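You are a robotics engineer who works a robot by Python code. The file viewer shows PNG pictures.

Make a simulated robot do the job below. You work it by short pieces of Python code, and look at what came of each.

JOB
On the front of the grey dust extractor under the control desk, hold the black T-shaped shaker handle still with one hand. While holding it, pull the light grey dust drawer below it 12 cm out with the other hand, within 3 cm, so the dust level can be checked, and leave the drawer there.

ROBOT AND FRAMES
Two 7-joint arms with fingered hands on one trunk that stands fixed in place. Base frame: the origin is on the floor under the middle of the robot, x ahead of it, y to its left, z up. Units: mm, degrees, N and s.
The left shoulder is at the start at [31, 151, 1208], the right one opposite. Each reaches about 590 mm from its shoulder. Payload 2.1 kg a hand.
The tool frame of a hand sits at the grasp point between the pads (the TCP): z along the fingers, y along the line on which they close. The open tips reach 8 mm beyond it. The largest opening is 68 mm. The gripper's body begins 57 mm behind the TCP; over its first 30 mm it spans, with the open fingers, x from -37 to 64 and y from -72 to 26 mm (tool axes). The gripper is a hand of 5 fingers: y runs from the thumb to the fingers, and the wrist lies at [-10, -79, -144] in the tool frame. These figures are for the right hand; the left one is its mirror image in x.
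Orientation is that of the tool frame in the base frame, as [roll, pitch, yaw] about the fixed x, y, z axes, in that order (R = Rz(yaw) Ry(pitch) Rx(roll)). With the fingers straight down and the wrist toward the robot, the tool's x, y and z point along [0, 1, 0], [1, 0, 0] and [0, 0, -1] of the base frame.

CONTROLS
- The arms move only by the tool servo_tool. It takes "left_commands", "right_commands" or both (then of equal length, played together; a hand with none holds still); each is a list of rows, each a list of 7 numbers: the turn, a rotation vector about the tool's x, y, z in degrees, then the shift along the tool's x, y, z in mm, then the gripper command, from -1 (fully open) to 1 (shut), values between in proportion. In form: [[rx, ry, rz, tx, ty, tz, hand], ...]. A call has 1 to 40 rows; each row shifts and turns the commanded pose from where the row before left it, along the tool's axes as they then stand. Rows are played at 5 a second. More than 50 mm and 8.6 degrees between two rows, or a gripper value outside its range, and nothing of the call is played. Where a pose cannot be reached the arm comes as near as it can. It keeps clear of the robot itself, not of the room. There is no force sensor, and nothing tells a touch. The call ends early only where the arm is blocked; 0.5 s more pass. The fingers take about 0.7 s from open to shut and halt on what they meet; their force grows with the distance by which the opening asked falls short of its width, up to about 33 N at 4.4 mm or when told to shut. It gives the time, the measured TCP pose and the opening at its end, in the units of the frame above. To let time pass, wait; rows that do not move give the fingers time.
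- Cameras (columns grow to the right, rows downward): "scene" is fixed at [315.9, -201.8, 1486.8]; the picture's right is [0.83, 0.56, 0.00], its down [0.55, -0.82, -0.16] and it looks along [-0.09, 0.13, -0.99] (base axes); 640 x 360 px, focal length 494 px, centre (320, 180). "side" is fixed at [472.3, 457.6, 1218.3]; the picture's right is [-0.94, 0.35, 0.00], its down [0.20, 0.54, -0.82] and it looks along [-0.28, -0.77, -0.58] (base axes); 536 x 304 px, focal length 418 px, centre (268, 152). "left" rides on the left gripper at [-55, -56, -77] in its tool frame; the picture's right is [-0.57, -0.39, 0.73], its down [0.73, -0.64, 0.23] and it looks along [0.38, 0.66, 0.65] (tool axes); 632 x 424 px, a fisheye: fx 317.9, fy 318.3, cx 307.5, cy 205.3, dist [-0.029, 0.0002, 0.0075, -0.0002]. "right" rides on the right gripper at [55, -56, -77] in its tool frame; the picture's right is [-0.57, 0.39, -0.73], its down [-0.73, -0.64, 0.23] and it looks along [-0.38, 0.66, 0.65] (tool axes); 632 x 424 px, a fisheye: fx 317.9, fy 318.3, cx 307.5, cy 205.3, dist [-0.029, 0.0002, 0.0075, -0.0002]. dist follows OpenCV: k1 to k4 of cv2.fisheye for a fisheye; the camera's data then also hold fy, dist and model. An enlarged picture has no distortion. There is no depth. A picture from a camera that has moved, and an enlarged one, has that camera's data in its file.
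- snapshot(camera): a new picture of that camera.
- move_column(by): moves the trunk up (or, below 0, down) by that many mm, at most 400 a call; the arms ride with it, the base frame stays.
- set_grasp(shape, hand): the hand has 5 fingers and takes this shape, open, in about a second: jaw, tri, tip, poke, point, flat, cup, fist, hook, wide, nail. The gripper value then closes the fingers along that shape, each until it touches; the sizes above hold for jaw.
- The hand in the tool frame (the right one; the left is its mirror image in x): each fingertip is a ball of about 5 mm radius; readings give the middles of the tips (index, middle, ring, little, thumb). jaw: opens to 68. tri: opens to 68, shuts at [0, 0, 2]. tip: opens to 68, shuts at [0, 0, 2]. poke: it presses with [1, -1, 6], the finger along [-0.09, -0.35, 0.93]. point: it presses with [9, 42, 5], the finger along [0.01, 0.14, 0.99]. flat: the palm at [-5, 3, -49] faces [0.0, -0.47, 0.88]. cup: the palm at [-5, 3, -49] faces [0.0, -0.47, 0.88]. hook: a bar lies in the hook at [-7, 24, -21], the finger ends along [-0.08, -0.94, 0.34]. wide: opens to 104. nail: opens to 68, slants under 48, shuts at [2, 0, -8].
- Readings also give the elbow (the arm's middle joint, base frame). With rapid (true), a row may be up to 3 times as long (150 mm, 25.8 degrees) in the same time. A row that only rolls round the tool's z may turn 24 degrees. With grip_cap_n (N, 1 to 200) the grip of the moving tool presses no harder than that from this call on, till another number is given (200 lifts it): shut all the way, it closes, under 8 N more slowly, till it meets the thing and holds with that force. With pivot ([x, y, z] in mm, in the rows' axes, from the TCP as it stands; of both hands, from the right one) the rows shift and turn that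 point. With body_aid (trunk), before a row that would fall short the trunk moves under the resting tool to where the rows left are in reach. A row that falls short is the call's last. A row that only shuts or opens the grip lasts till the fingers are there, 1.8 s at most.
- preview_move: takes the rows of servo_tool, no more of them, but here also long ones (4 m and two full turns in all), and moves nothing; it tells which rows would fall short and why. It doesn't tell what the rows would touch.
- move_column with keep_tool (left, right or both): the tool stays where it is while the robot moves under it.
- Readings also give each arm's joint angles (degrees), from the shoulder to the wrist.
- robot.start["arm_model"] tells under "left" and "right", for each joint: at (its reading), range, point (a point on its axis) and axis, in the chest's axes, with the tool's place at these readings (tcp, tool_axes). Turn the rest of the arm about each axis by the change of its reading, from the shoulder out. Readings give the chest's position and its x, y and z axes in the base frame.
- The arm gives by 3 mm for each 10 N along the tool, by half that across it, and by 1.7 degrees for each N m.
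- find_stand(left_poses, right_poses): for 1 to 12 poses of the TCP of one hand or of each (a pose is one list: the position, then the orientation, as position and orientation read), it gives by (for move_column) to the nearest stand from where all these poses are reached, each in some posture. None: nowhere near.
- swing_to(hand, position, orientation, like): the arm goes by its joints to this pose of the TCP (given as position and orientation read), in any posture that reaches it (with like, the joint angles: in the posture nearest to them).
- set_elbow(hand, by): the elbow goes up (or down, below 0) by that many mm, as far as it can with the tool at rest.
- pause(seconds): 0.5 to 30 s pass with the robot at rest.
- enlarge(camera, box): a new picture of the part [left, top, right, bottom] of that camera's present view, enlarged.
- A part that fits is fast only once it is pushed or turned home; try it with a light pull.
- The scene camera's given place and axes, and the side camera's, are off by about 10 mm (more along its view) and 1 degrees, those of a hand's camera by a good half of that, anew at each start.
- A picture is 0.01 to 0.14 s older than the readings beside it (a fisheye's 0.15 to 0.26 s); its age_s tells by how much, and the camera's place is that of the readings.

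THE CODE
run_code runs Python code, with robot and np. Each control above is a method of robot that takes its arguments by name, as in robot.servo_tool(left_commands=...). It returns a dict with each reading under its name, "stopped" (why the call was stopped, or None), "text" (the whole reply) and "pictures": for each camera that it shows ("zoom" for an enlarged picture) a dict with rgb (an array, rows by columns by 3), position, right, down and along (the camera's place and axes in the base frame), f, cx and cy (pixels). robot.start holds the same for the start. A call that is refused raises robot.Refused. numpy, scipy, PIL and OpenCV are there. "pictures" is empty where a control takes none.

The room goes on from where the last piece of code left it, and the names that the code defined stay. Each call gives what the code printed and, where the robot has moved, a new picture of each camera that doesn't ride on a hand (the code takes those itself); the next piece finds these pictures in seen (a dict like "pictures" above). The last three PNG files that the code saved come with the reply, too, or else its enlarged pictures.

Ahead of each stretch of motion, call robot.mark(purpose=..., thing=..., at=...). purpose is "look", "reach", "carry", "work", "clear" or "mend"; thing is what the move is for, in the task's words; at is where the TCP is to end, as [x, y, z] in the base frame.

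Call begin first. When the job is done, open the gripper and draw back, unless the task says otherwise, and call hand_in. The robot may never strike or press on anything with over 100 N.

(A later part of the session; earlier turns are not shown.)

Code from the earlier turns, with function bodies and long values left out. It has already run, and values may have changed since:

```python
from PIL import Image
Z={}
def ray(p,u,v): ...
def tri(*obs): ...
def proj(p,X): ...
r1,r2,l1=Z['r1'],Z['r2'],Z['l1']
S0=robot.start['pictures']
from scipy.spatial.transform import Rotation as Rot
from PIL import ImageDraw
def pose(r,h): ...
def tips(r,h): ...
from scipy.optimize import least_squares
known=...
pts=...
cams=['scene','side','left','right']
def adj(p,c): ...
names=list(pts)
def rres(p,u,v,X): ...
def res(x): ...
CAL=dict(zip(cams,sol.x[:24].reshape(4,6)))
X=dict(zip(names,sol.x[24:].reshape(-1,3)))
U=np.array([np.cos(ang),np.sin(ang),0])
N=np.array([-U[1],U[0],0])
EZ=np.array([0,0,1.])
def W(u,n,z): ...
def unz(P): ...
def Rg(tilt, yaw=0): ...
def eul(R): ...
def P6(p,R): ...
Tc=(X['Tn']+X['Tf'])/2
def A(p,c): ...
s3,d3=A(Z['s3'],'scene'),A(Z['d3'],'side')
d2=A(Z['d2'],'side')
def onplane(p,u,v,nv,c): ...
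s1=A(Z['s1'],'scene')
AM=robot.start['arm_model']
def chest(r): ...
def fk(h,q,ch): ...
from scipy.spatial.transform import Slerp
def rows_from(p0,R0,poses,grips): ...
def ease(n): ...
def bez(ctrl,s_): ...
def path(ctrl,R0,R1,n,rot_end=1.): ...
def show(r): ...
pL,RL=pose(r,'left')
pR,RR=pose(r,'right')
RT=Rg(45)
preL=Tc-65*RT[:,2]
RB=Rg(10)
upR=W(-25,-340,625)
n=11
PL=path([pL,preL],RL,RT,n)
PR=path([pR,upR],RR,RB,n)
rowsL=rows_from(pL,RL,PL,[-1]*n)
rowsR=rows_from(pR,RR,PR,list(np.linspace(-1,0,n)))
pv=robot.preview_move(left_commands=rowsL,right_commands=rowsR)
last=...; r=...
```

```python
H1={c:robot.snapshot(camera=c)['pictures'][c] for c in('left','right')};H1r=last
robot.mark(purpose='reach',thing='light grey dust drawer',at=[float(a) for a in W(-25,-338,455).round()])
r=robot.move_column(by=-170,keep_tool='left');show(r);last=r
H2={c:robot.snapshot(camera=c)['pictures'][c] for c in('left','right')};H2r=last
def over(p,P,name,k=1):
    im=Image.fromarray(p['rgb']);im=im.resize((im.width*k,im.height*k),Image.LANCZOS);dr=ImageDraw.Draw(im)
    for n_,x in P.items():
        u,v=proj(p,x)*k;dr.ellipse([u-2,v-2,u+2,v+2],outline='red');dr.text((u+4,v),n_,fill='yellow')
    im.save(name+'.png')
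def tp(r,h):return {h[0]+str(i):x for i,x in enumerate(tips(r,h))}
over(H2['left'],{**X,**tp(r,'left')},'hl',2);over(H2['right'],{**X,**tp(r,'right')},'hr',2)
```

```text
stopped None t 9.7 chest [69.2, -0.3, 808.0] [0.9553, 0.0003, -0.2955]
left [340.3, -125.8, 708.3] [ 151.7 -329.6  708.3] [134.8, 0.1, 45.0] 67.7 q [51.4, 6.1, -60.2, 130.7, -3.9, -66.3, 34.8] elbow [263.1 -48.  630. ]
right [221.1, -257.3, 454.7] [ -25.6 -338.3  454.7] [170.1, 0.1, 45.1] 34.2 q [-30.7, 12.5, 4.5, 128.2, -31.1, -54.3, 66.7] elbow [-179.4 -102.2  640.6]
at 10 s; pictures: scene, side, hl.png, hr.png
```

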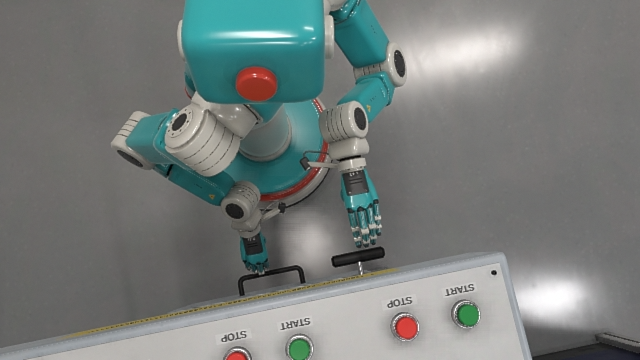

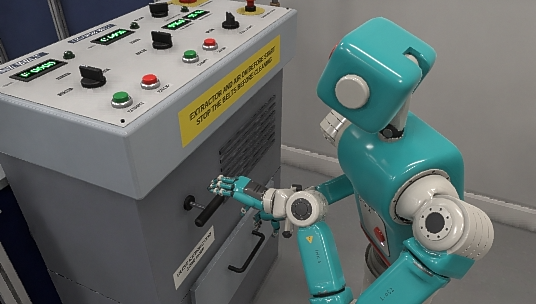

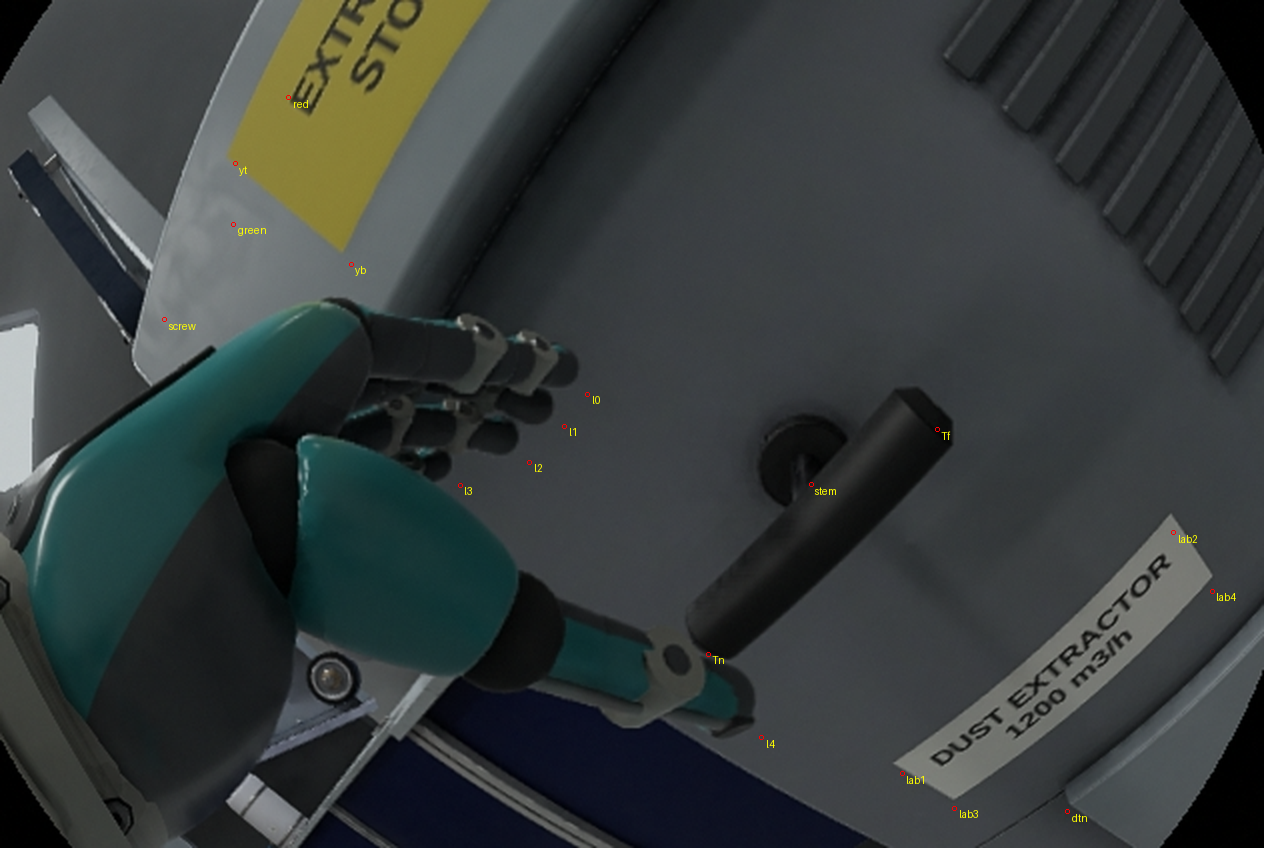

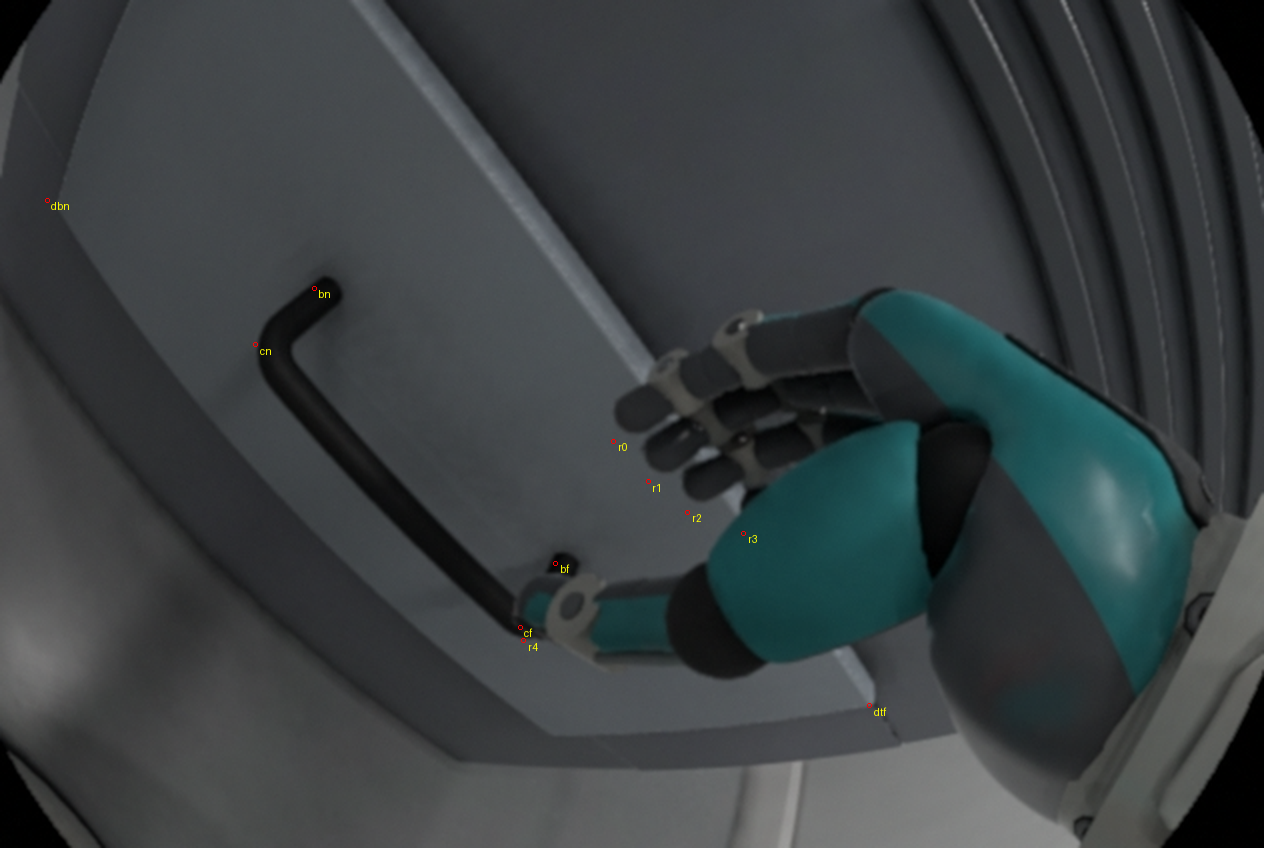

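```python
def tag(p,r,h):
    p['Rt']=pose(r,h)[1];return p
for p in(r1,r2,S0['right']):tag(p,robot.start,'right')
tag(l1,robot.start,'left')
hl,hr=tag(H2['left'],H2r,'left'),tag(H2['right'],H2r,'right')
def adj(p,c):
    Rt=p.get('Rt',np.eye(3))
    R=Rot.from_rotvec(Rt@np.radians(c[3:])).as_matrix();q=dict(p)
    q['position']=p['position']+Rt@c[:3]
    for k in('right','down','along'):q[k]=R@p[k]
    return q
TL2,TR2=tips(H2r,'left'),tips(H2r,'right')
for i,(u,v) in {0:(560,368),1:(535,406),2:(502,437),3:(437,464),4:(730,712)}.items():known.append(('left',hl,u/2,v/2,TL2[i]))
for i,(u,v) in {0:(634,411),1:(665,450),2:(703,481),4:(537,604)}.items():known.append(('right',hr,u/2,v/2,TR2[i]))
for n_,(u,v) in dict(Tf=(925,414),Tn=(706,640),stem=(802,462),yb=(343,251),yt=(226,155),lab1=(894,764),lab2=(1171,514),lab3=(954,799),lab4=(1213,576),dtn=(1068,798)).items():pts[n_].append(('left',hl,u/2,v/2))
for n_,(u,v) in dict(bn=(326,290),cn=(277,347),bf=(564,565),dbn=(57,205),dtf=(874,700)).items():pts[n_].append(('right',hr,u/2,v/2))
sol=least_squares(res,np.r_[np.zeros(24),np.array([X[n_] for n_ in names]).ravel()],loss='soft_l1')
CAL=dict(zip(cams,sol.x[:24].reshape(4,6)));X=dict(zip(names,sol.x[24:].reshape(-1,3)))
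print(CAL,sol.cost)
for n_ in names:print(n_,unz(X[n_]),[round(float(np.linalg.norm(rres(A(p,c),u,v,X[n_]))),1) for c,p,u,v in pts[n_]])
print([(c,round(float(np.linalg.norm(rres(A(p,c),u,v,P))),1)) for c,p,u,v,P in known])
zb=(X['bn'][2]+X['cn'][2])/2
for uv in((372,476),(480,588),(310,405)):print('bar',unz(onplane(A(hr,'right'),uv[0]/2,uv[1]/2,EZ,zb)))
print('bar scene',unz(onplane(A(Z['s1'],'scene'),160,183.5,EZ,zb)))
over(A(hl,'left'),{**X,**tp(H2r,'left')},'hl',2);over(A(hr,'right'),{**X,**tp(H2r,'right')},'hr',2)
```

```text
{'scene': array([ 2.04,  4.14,  9.46, -0.16, -0.3 , -0.05]), 'side': array([ 2.77, -5.33,  7.36, -0.21,  0.18,  0.2 ]), 'left': array([-0.49, -6.43,  2.49,  0.49, -0.16,  0.16]), 'right': array([-0.49, -7.2 ,  0.19,  0.41,  0.07, -0.12])} 25.087566963922285
Tn [ 193.7 -376.1  661.4] [1.3, 1.8, 1.2, 1.0, 1.4]
Tf [ 106.2 -377.3  661. ] [0.8, 1.7, 0.6, 1.5, 1.2]
stem [ 149.1 -421.7  661.6] [0.5, 0.5, 0.8, 1.8]
bn [  39.3 -414.6  349.3] [0.3, 0.5, 1.7, 1.3, 1.5]
bf [-101.8 -415.   349. ] [0.3, 0.4, 1.3, 1.3]
cn [  36.7 -381.   349.7] [0.9, 0.6, 2.8, 1.5, 0.7]
cf [ -98.  -380.   349.8] [0.6, 0.8, 0.9]
dtn [ 187.3 -415.6  431.8] [1.2, 0.9, 1.0, 1.9]
dtf [-245. -415.  432.] [0.8, 0.5, 0.6]
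dbn [ 187.6 -415.2  214.9] [0.2, 0.6, 1.0, 1.1]
lab1 [ 227.8 -429.3  523.7] [0.5, 5.5, 1.1]
lab2 [  68.9 -430.6  523.8] [0.3, 0.6, 0.6, 0.9]
lab3 [ 228.7 -429.7  475.1] [0.7, 0.7, 0.7, 0.5]
lab4 [  69.  -430.2  474.9] [0.7, 0.7, 0.7, 1.1]
yb [ 178.8 -399.   820.7] [0.2, 0.7, 1.0, 0.2]
yt [ 178.6 -399.1  890.6] [0.4, 1.1, 0.9]
screw [ 277.9 -420.2  922.8] [0.3, 0.3]
green [ 235.  -458.9  933.4] [0.2, 0.2]
red [ 164.9 -459.1  934. ] [0.5, 0.2, 0.6]
[('scene', 1.9), ('scene', 3.3), ('scene', 1.5), ('scene', 0.4), ('side', 0.4), ('side', 0.9), ('side', 1.1), ('left', 1.2), ('left', 1.1), ('left', 1.4), ('left', 0.2), ('left', 1.3), ('right', 0.8), ('right', 0.9), ('right', 0.8), ('right', 1.5)]
bar [ -15.3 -376.8  349.5]
bar [ -70.7 -376.1  349.5]
bar [  15.4 -377.2  349.5]
bar scene [ -30.  -375.9  349.5]
at 10 s; pictures: hl.png, hr.png
```

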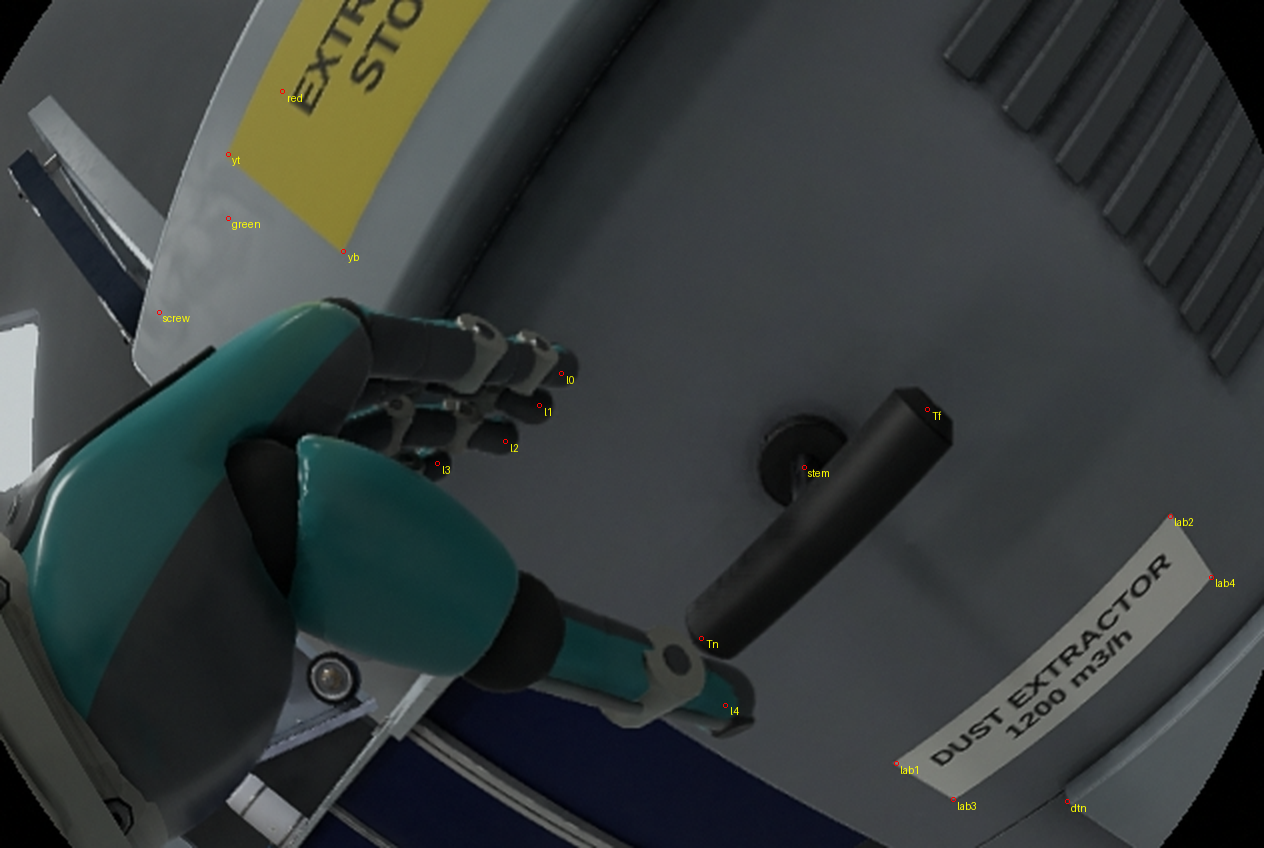

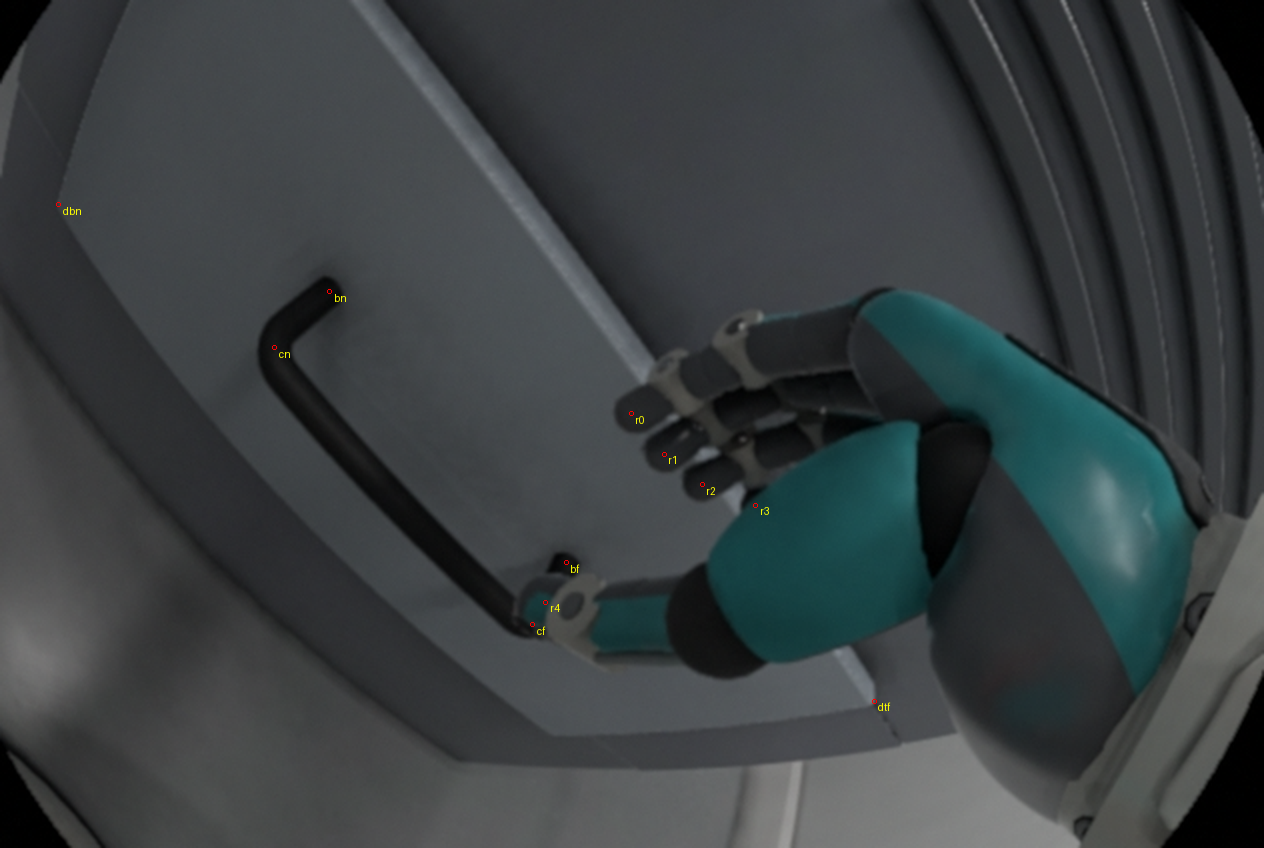

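```python
Tc=(X['Tn']+X['Tf'])/2;print(Tc)
pL,RL=pose(last,'left');pR,RR=pose(last,'right')
RT=Rg(62);gL=Tc+2*RT[:,2]
PL=path([pL,gL-35*RT[:,2],gL],RL,RT,7,rot_end=.8)
rowsL=rows_from(pL,RL,PL,[-1]*7);print(np.array(rowsL))
print(robot.preview_move(left_commands=rowsL)['text'])
def pullpath(B,t0,t1,dist,n,dz=3):
    out=[]
    for s_ in ease(n):
        R=Rg(t0+(t1-t0)*s_);out.append((B+dist*s_*N+dz*R[:,2],R))
    return out
for u,t0,t1 in((-35,10,-5),(-35,10,0),(-45,5,0),(-45,10,5),(-35,5,-10)):
    B=W(u,-376.5,349.5);R0=Rg(t0);gR=B+3*R0[:,2]
    PR=path([pR,gR+45*EZ+5*N,gR],RR,R0,6)+pullpath(B,t0,t1,125,10)
    rowsR=rows_from(pR,RR,PR,[0]*16)
    print(u,t0,t1,robot.preview_move(right_commands=rowsR)['text'])
```

```text
[ 372.38 -160.31  661.18]
[[-1.81  0.01  0.01 -0.27 -1.54  6.01 -1.  ]
 [-3.    0.01  0.01 -0.4  -2.21  9.87 -1.  ]
 [-3.72  0.01  0.02 -0.4  -2.25 12.08 -1.  ]
 [-3.96  0.01  0.02 -0.32 -1.85 12.77 -1.  ]
 [-3.72  0.01  0.02 -0.19 -1.29 12.04 -1.  ]
 [-0.61  0.    0.   -0.08 -0.77  9.82 -1.  ]
 [ 0.    0.    0.   -0.01 -0.14  5.99 -1.  ]]
every row is in reach
left fingertips at the last pose, as now bent (base frame): [[386.0, -178.0, 693.0], [395.0, -171.0, 694.0], [400.0, -162.0, 695.0], [399.0, -146.0, 699.0], [362.0, -149.0, 626.0]]
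-35 10 -5 every row is in reach
right fingertips at the last pose, as now bent (base frame): [[171.0, -214.0, 341.0], [163.0, -221.0, 342.0], [156.0, -230.0, 344.0], [150.0, -238.0, 352.0], [137.0, -186.0, 345.0]]
-35 10 0 right hand would fall short: row 15, 16 (row 15: the arm would meet the robot's body; short by 9.0 mm and 1.0 degrees; no clear posture reaches the last pose from here; it does with the tool turned by [11.0, 11.0, 0.0] degrees about the base axes; with body_aid the robot looks for a place from which the rows are in reach)
right fingertips at the last pose, as now bent (base frame): [[172.0, -215.0, 343.0], [163.0, -222.0, 344.0], [156.0, -230.0, 346.0], [150.0, -238.0, 354.0], [138.0, -186.0, 343.0]]
-45 5 0 right hand would fall short: row 15, 16 (row 15: the arm would meet the robot's body; short by 4.0 mm and 0.0 degrees; no clear posture reaches the last pose from here; it does with the tool turned by [11.0, 11.0, 0.0] degrees about the base axes; with body_aid the robot looks for a place from which the rows are in reach)
right fingertips at the last pose, as now bent (base frame): [[165.0, -222.0, 343.0], [156.0, -229.0, 344.0], [149.0, -237.0, 346.0], [143.0, -245.0, 354.0], [131.0, -194.0, 343.0]]
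-45 10 5 right hand would fall short: row 14, 15, 16 (row 14: the arm would meet the robot's body; short by 6.0 mm and 0.0 degrees; no clear posture reaches the last pose from here; it does with the tool turned by [11.0, 11.0, 0.0] degrees about the base axes; with body_aid the robot looks for a place from which the rows are in reach)
right fingertips at the last pose, as now bent (base frame): [[165.0, -222.0, 345.0], [156.0, -229.0, 346.0], [149.0, -238.0, 348.0], [142.0, -245.0, 356.0], [131.0, -194.0, 341.0]]
-35 5 -10 every row is in reach
right fingertips at the last pose, as now bent (base frame): [[171.0, -214.0, 339.0], [162.0, -221.0, 340.0], [155.0, -230.0, 342.0], [150.0, -238.0, 350.0], [137.0, -186.0, 347.0]]
at 10 s; pictures: scene, side
```

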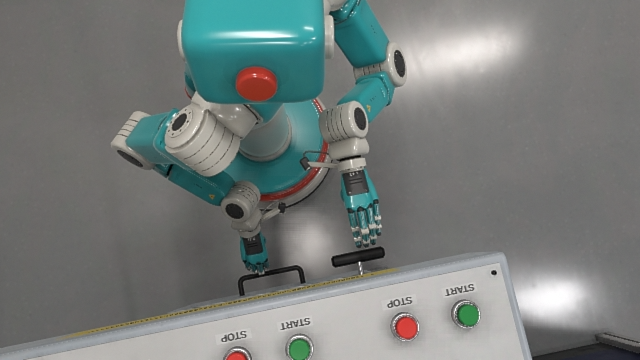

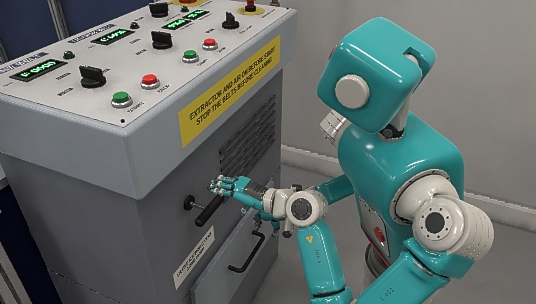

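```python
rowsL=rows_from(pL,RL,PL,[-1,-.9,-.8,-.7,-.55,-.4,-.25])
robot.mark(purpose='reach',thing='black T-shaped shaker handle',at=[float(a) for a in gL.round()])
r=robot.servo_tool(left_commands=rowsL);show(r);last=r
p,R=pose(r,'left');print('handle in tool',(Tc-p)@R,r['left_fingertips'])
h3=tag(robot.snapshot(camera='left')['pictures']['left'],r,'left')
over(A(h3,'left'),{**X,**tp(r,'left'),'Tc':Tc},'hl',2)
z=robot.enlarge(camera='side',box=[170,165,280,235])['pictures']['zoom'];over(A(z,'side'),{'Tc':Tc,**tp(r,'left')},'zs',2)
```

```text
stopped None t 11.6 chest [69.2, -0.4, 808.0] [0.9554, 0.0004, -0.2954]
left [374.3, -160.5, 660.4] [ 151.2 -378.2  660.4] [118.4, -0.1, 44.9] 31.1 q [35.1, 0.4, -56.7, 105.4, -33.3, -22.5, 44.9] elbow [208.6 -24.5 597.8]
right [221.2, -257.1, 454.4] [ -25.4 -338.2  454.4] [170.1, 0.1, 45.1] 34.2 q [-30.6, 12.5, 4.4, 128.2, -31.1, -54.3, 66.7] elbow [-179.4 -102.2  640.6]
handle in tool [-1.22 -0.02 -1.68] [[-4.2, 19.3, 2.2], [7.5, 23.0, 1.4], [18.4, 26.1, -0.6], [29.3, 27.5, -8.1], [-1.4, -14.4, 1.5]]
at 12 s; pictures: scene, side, hl.png, zs.png
```

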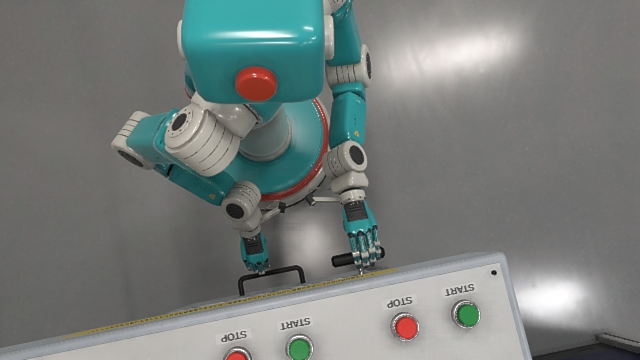

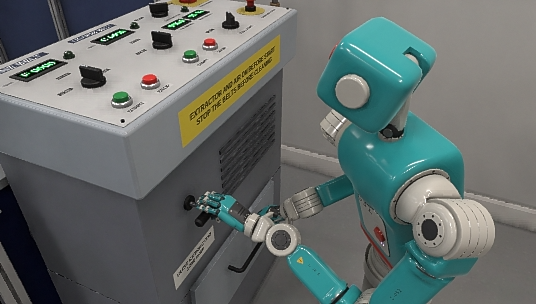

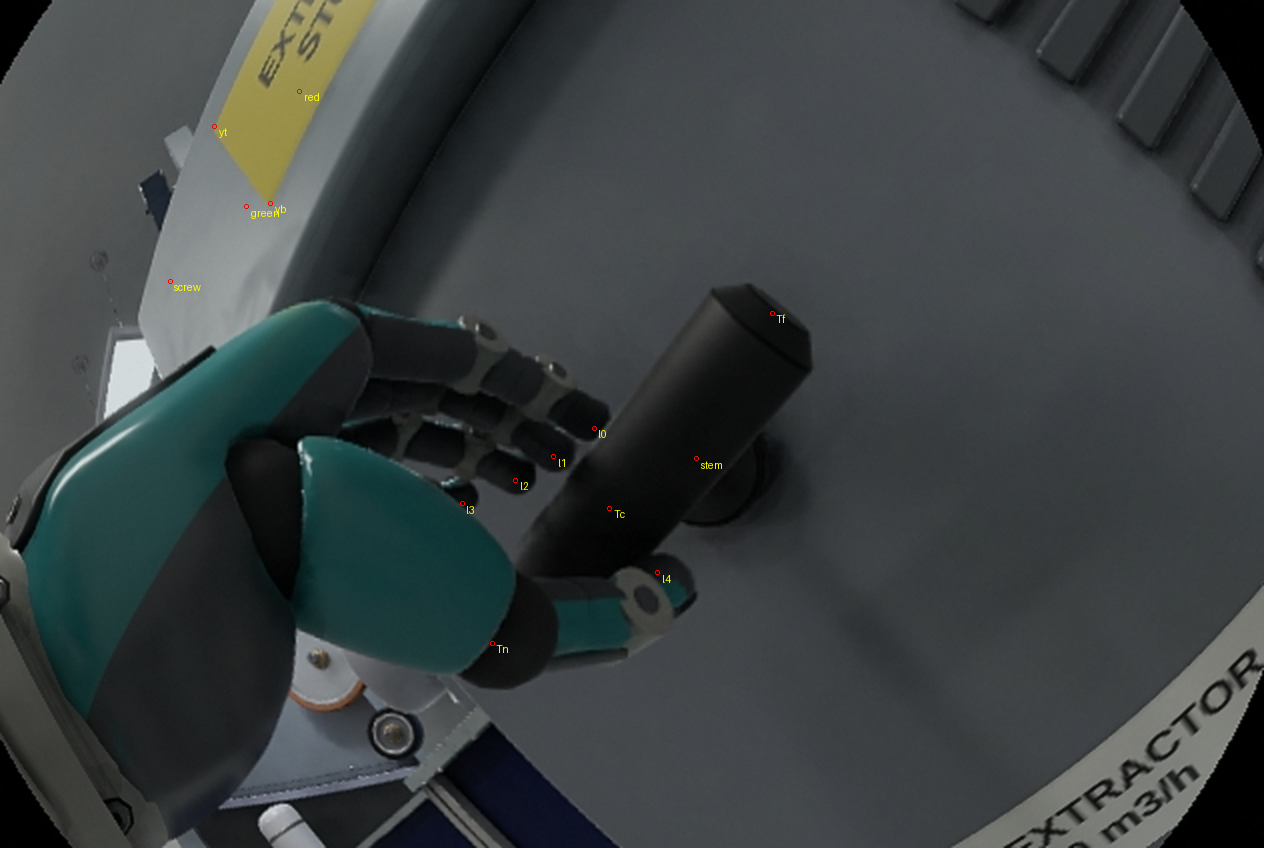

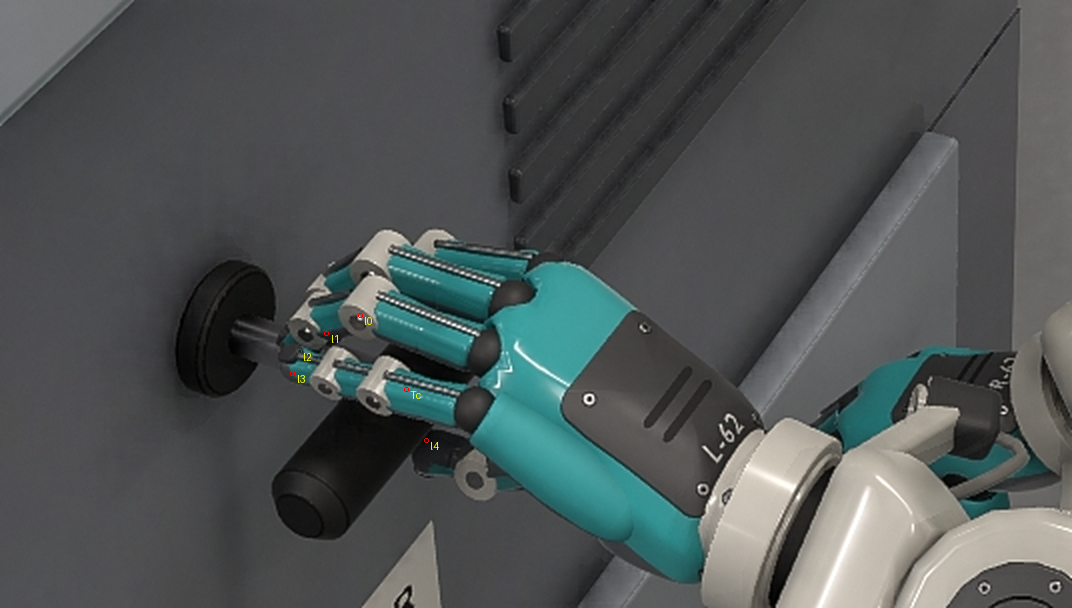

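```python
robot.mark(purpose='work',thing='black T-shaped shaker handle',at=[float(a) for a in gL.round()])
r=robot.servo_tool(left_commands=[[0,0,0,0,0,0,1]]);show(r);last=r
p,R=pose(r,'left');print('handle in tool',(Tc-p)@R,r['left_fingertips'])
h3=tag(robot.snapshot(camera='left')['pictures']['left'],r,'left')
over(A(h3,'left'),{**X,**tp(r,'left'),'Tc':Tc},'hl',2)
z=robot.enlarge(camera='side',box=[170,165,280,235])['pictures']['zoom'];over(A(z,'side'),{'Tn':X['Tn'],**tp(r,'left')},'zs',2)
```

```text
stopped None t 13.3 chest [69.2, -0.7, 808.0] [0.9554, 0.0004, -0.2954]
left [374.6, -160.8, 660.5] [ 151.2 -378.6  660.5] [118.3, -0.2, 44.8] 14.7 q [35.2, 0.4, -56.7, 105.3, -33.3, -22.6, 44.8] elbow [207.  -24.3 600.3]
right [221.2, -257.3, 454.2] [ -25.5 -338.4  454.2] [170.2, 0.1, 45.1] 34.2 q [-30.6, 12.5, 4.4, 128.1, -31.1, -54.3, 66.7] elbow [-182.6 -101.8  636.3]
handle in tool [-1.23 -0.3  -2.  ] [[-3.6, 9.8, 3.0], [7.1, 11.5, 1.3], [18.2, 11.5, 1.2], [28.0, 8.7, -6.7], [0.0, -13.3, 1.5]]
at 13 s; pictures: scene, side, hl.png, zs.png
```

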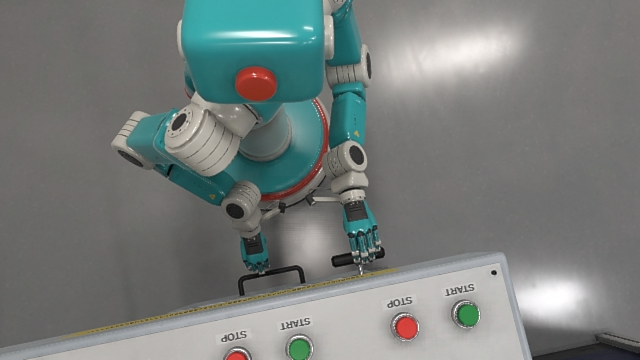

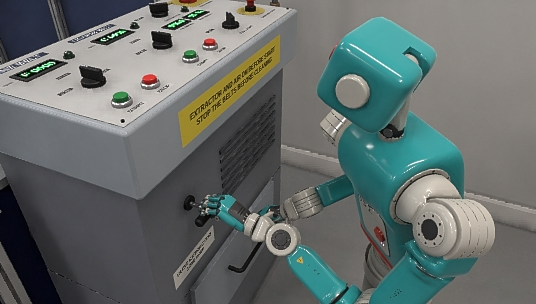

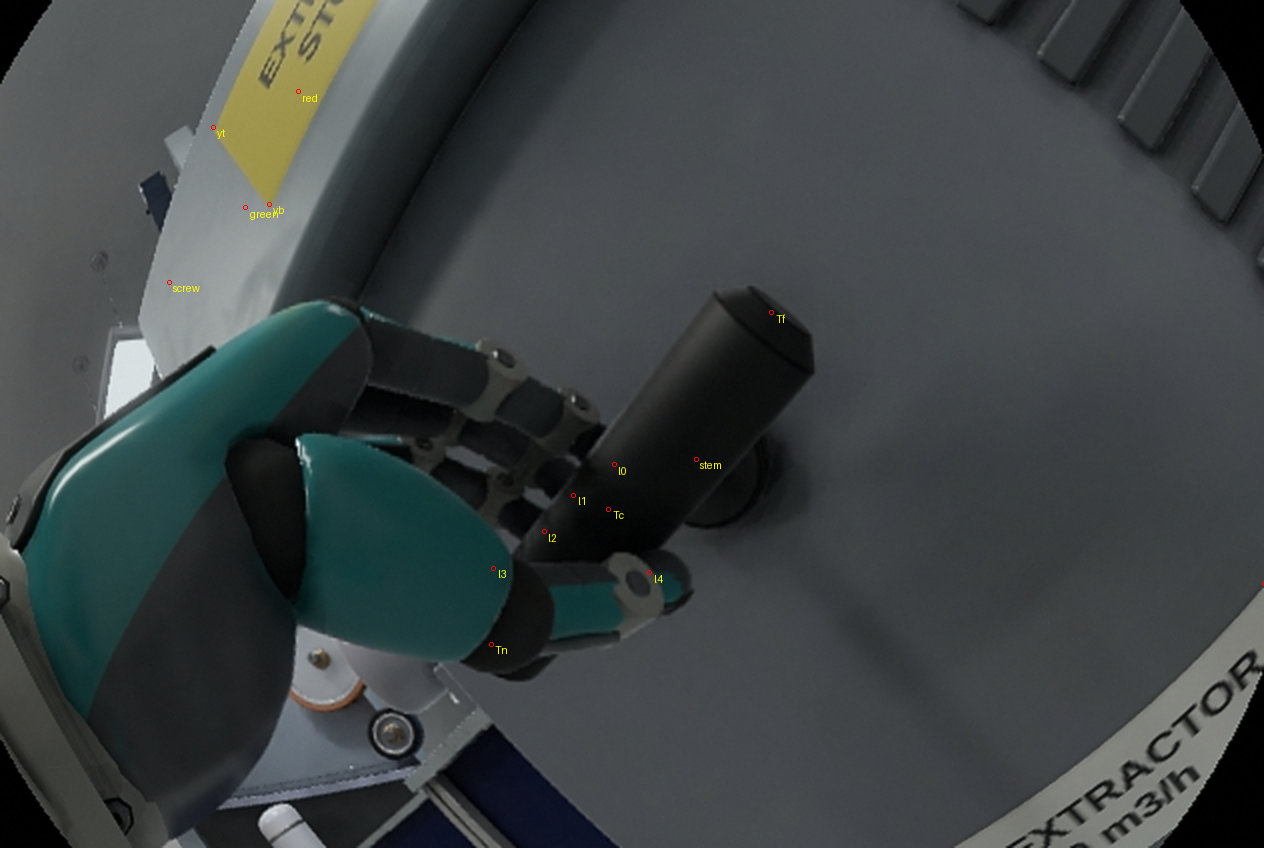

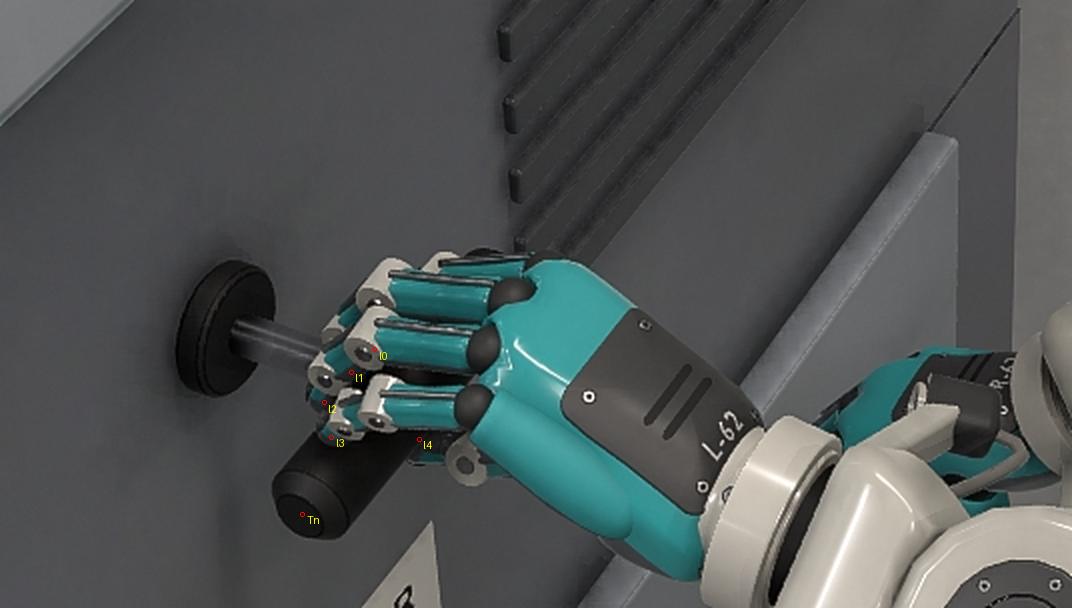

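```python
Z['s5']=robot.enlarge(camera='scene',box=[310,205,416,280])['pictures']['zoom']
Z['d5']=robot.enlarge(camera='side',box=[180,180,270,231])['pictures']['zoom']
Z['s6']=robot.enlarge(camera='scene',box=[210,225,316,300])['pictures']['zoom']
for k,c in(('s5','scene'),('d5','side'),('s6','scene')):
    over(A(Z[k],c),{**tp(last,'left'),**tp(last,'right')},k,2)
```

```text
at 13 s; pictures: s5.png, d5.png, s6.png
```

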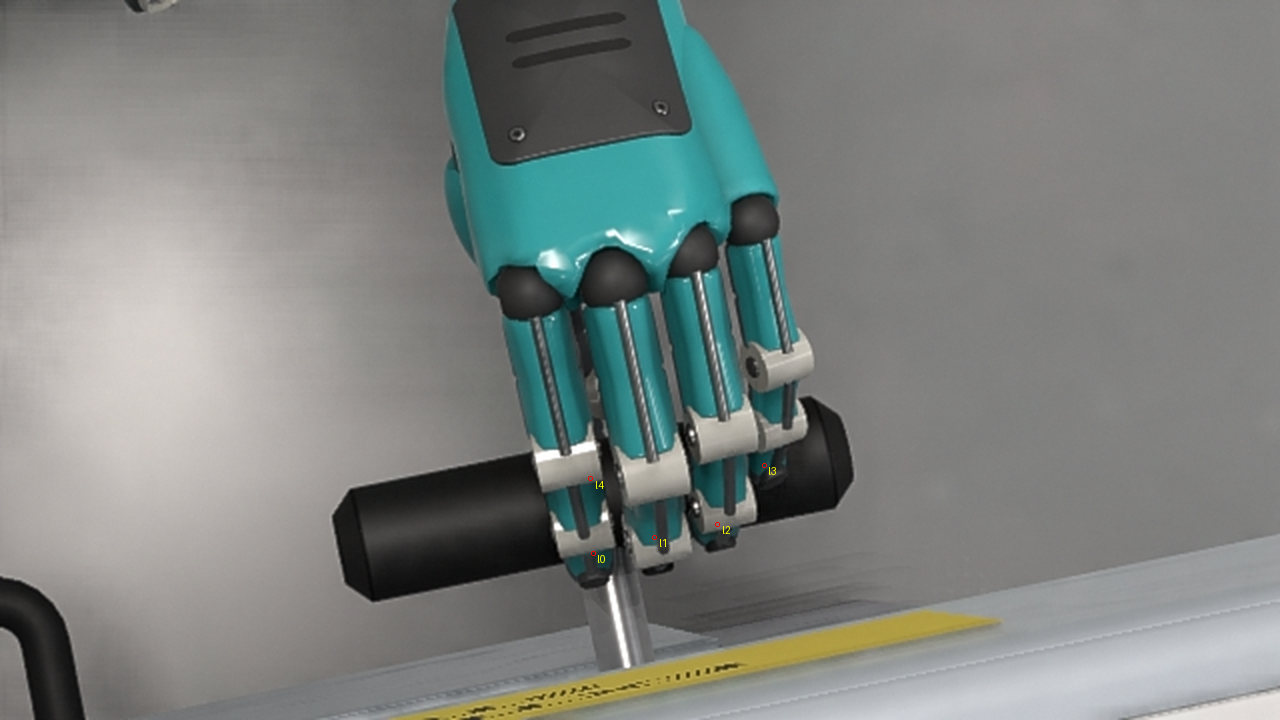

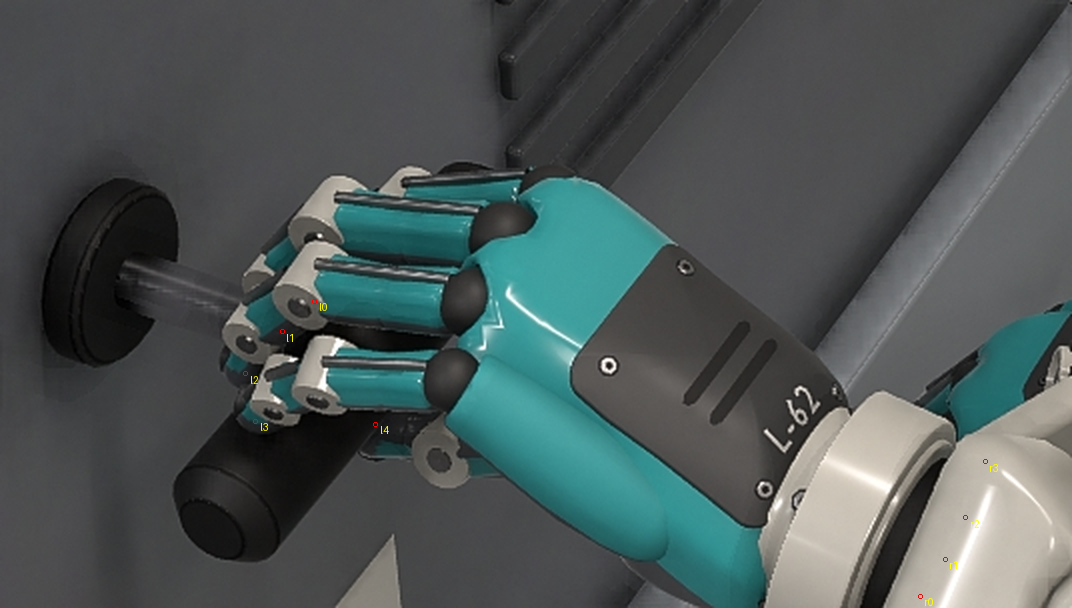

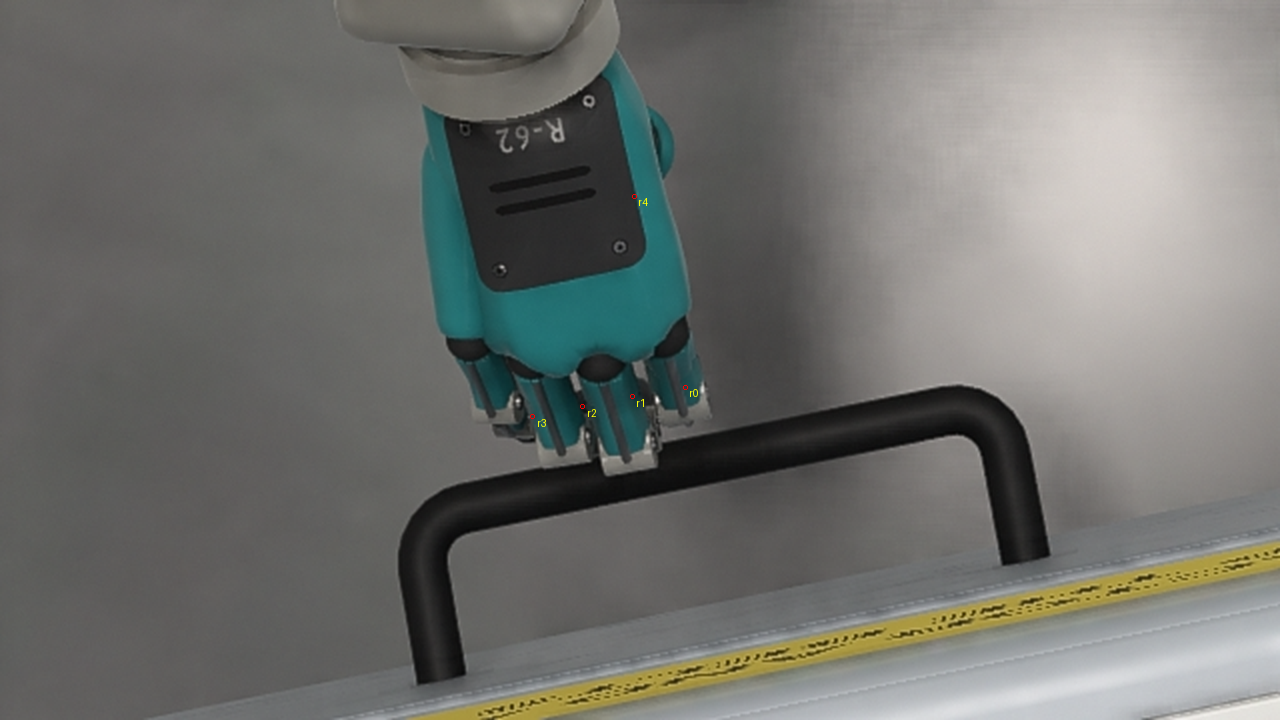

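```python
pL,RL=pose(last,'left');pR,RR=pose(last,'right')
s5,d5,s6=A(Z['s5'],'scene'),A(Z['d5'],'side'),A(Z['s6'],'scene')
for n_,a,b in(('mid PIP',(654,470),(332,215)),('ring PIP',(724,428),(312,283)),('mid MCP',(616,280),(502,230))):
    P,e=tri((s5,a[0]/2,a[1]/2),(d5,b[0]/2,b[1]/2));print(n_,(P-pL)@RL,e)
P=onplane(s6,630/2,473/2,EZ,pR[2]+20);print('right PIP outer',unz(P),(P-pR)@RR)
def Rg2(tilt,lean):
    return Rot.from_rotvec(np.radians(lean)*N).as_matrix()@Rg(tilt)
print(unz(Rg2(0,10)@np.array([-10,-79,-144])),unz(Rg2(0,0)@np.array([-10,-79,-144])))
def pullpath(B,t0,t1,lean,dist,n,dz=3):
    out=[]
    for s_ in ease(n):
        R=Rg2(t0+(t1-t0)*s_,lean);out.append((B+dist*s_*N+dz*R[:,2],R))
    return out
for u,t0,t1,lean in((-45,12,-3,0),(-45,12,-1,0),(-50,12,0,0),(-45,12,0,-8),(-45,12,0,8),(-45,12,3,-12),(-45,12,3,12),(-45,12,6,-15)):
    B=W(u,-376.5,349.5);R0=Rg2(t0,lean);gR=B+3*R0[:,2]
    PR=path([pR,gR+45*EZ+5*N,gR],RR,R0,6)+pullpath(B,t0,t1,lean,122,10)
    rowsR=rows_from(pR,RR,PR,[0]*16)
    print(u,t0,t1,lean,robot.preview_move(right_commands=rowsR)['text'][:130].split('\n')[0])
```

```text
mid PIP [  6.69  31.66 -22.78] [0.3, 0.3]
ring PIP [ 19.82  27.67 -25.66] [0.1, 0.1]
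mid MCP [  6.19  23.96 -54.6 ] [0.2, 0.2]
right PIP outer [ -34.3 -375.8  474.2] [ -8.88  40.26 -13.33]
[ 15.2  79.  143.5] [-10.  79. 144.]
-45 12 -3 0 every row is in reach
-45 12 -1 0 every row is in reach
-50 12 0 0 every row is in reach
-45 12 0 -8 every row is in reach
-45 12 0 8 right hand would fall short: row 15 (row 15: the arm would meet the robot's body; short by 10.0 mm and 1.0 degrees; no clear postu
-45 12 3 -12 every row is in reach
-45 12 3 12 right hand would fall short: row 14, 15, 16 (row 14: the arm would meet the robot's body; short by 7.0 mm and 0.0 degrees; no clea
-45 12 6 -15 every row is in reach
at 13 s; pictures: scene, side
```

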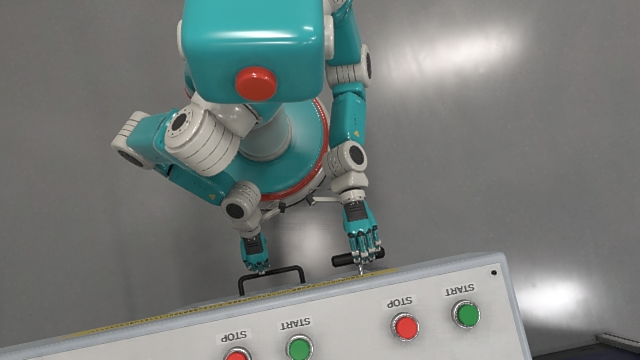

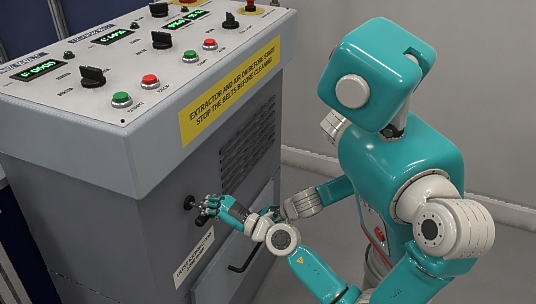

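```python
B=W(-44,-376.5,349.5);LEAN=-15;R0=Rg2(14,LEAN);gR=B+4*R0[:,2]+2*N
PR=path([pR,gR+55*EZ+7*N-8*U,gR],RR,R0,9,rot_end=.7)
rowsR=rows_from(pR,RR,PR,[0]*9)
full=rows_from(pR,RR,PR+pullpath(B,14,5,LEAN,122,10,4),[0]*19)
pv=robot.preview_move(right_commands=full);print(pv['text'])
for q,Q in PR:print(unz(q),unz(q+Q@[-7,21.7,3]),unz(q+Q@[-7,41,-24]))
if pv['text'].startswith('every row is in reach'):
    robot.mark(purpose='reach',thing='light grey dust drawer',at=[float(a) for a in gR.round()])
    r=robot.servo_tool(right_commands=rowsR);show(r);last=r
    p,R=pose(r,'right');print('bar in tool',(B-p)@R,r['right_fingertips'])
    h4=tag(robot.snapshot(camera='right')['pictures']['right'],r,'right')
    over(A(h4,'right'),{**X,**tp(r,'right'),'B':B},'hr',2)
    z=robot.enlarge(camera='scene',box=[210,225,316,300])['pictures']['zoom'];over(A(z,'scene'),{'B':B,**tp(r,'right')},'zs',2)
```

```text
every row is in reach
right fingertips at the last pose, as now bent (base frame): [[169.0, -223.0, 346.0], [160.0, -230.0, 344.0], [153.0, -238.0, 343.0], [145.0, -247.0, 348.0], [136.0, -194.0, 341.0]]
[ -28.5 -341.9  447.7] [ -35.5 -363.8  448.4] [ -36.1 -378.1  478.4]
[ -32.8 -347.4  437.1] [ -39.9 -369.3  437.8] [ -41.6 -383.2  467.8]
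[ -37.3 -353.6  423.6] [ -44.5 -375.5  424.2] [ -47.7 -389.   454.4]
[ -41.2 -359.8  408.3] [ -48.4 -381.7  408.9] [ -53.2 -394.7  439. ]
[ -43.7 -365.3  392.4] [ -51.  -387.1  392.9] [ -57.6 -399.7  422.9]
[ -44.8 -369.6  377. ] [ -52.2 -391.4  377.4] [ -60.2 -403.6  407.3]
[ -44.7 -372.6  363.3] [ -52.1 -394.4  363.7] [ -60.1 -406.6  393.6]
[ -43.8 -374.5  352.5] [ -51.2 -396.3  352.9] [ -59.2 -408.5  382.7]
[ -43.  -375.5  345.8] [ -50.4 -397.2  346.2] [ -58.4 -409.4  376. ]
stopped None t 15.5 chest [68.3, -1.7, 808.4] [0.9554, 0.0005, -0.2952]
left [374.8, -161.1, 660.3] [ 151.1 -378.9  660.3] [118.2, -0.6, 45.0] 12.7 q [35.3, 0.4, -56.7, 105.1, -33.5, -22.3, 44.7] elbow [205.6 -23.5 601.7]
right [234.3, -296.2, 345.6] [ -43.8 -375.1  345.6] [165.9, -14.7, 44.9] 34.2 q [-11.5, 0.3, 24.7, 79.0, -51.3, -2.4, 86.2] elbow [-113.1 -116.8  601.2]
bar in tool [ 0.77  2.27 -3.38] [[3.8, 21.7, 3.4], [-7.7, 21.5, 2.7], [-18.2, 22.1, -0.3], [-28.0, 23.4, -8.2], [-0.5, -23.1, 3.0]]
at 15 s; pictures: scene, side, hr.png, zs.png
```

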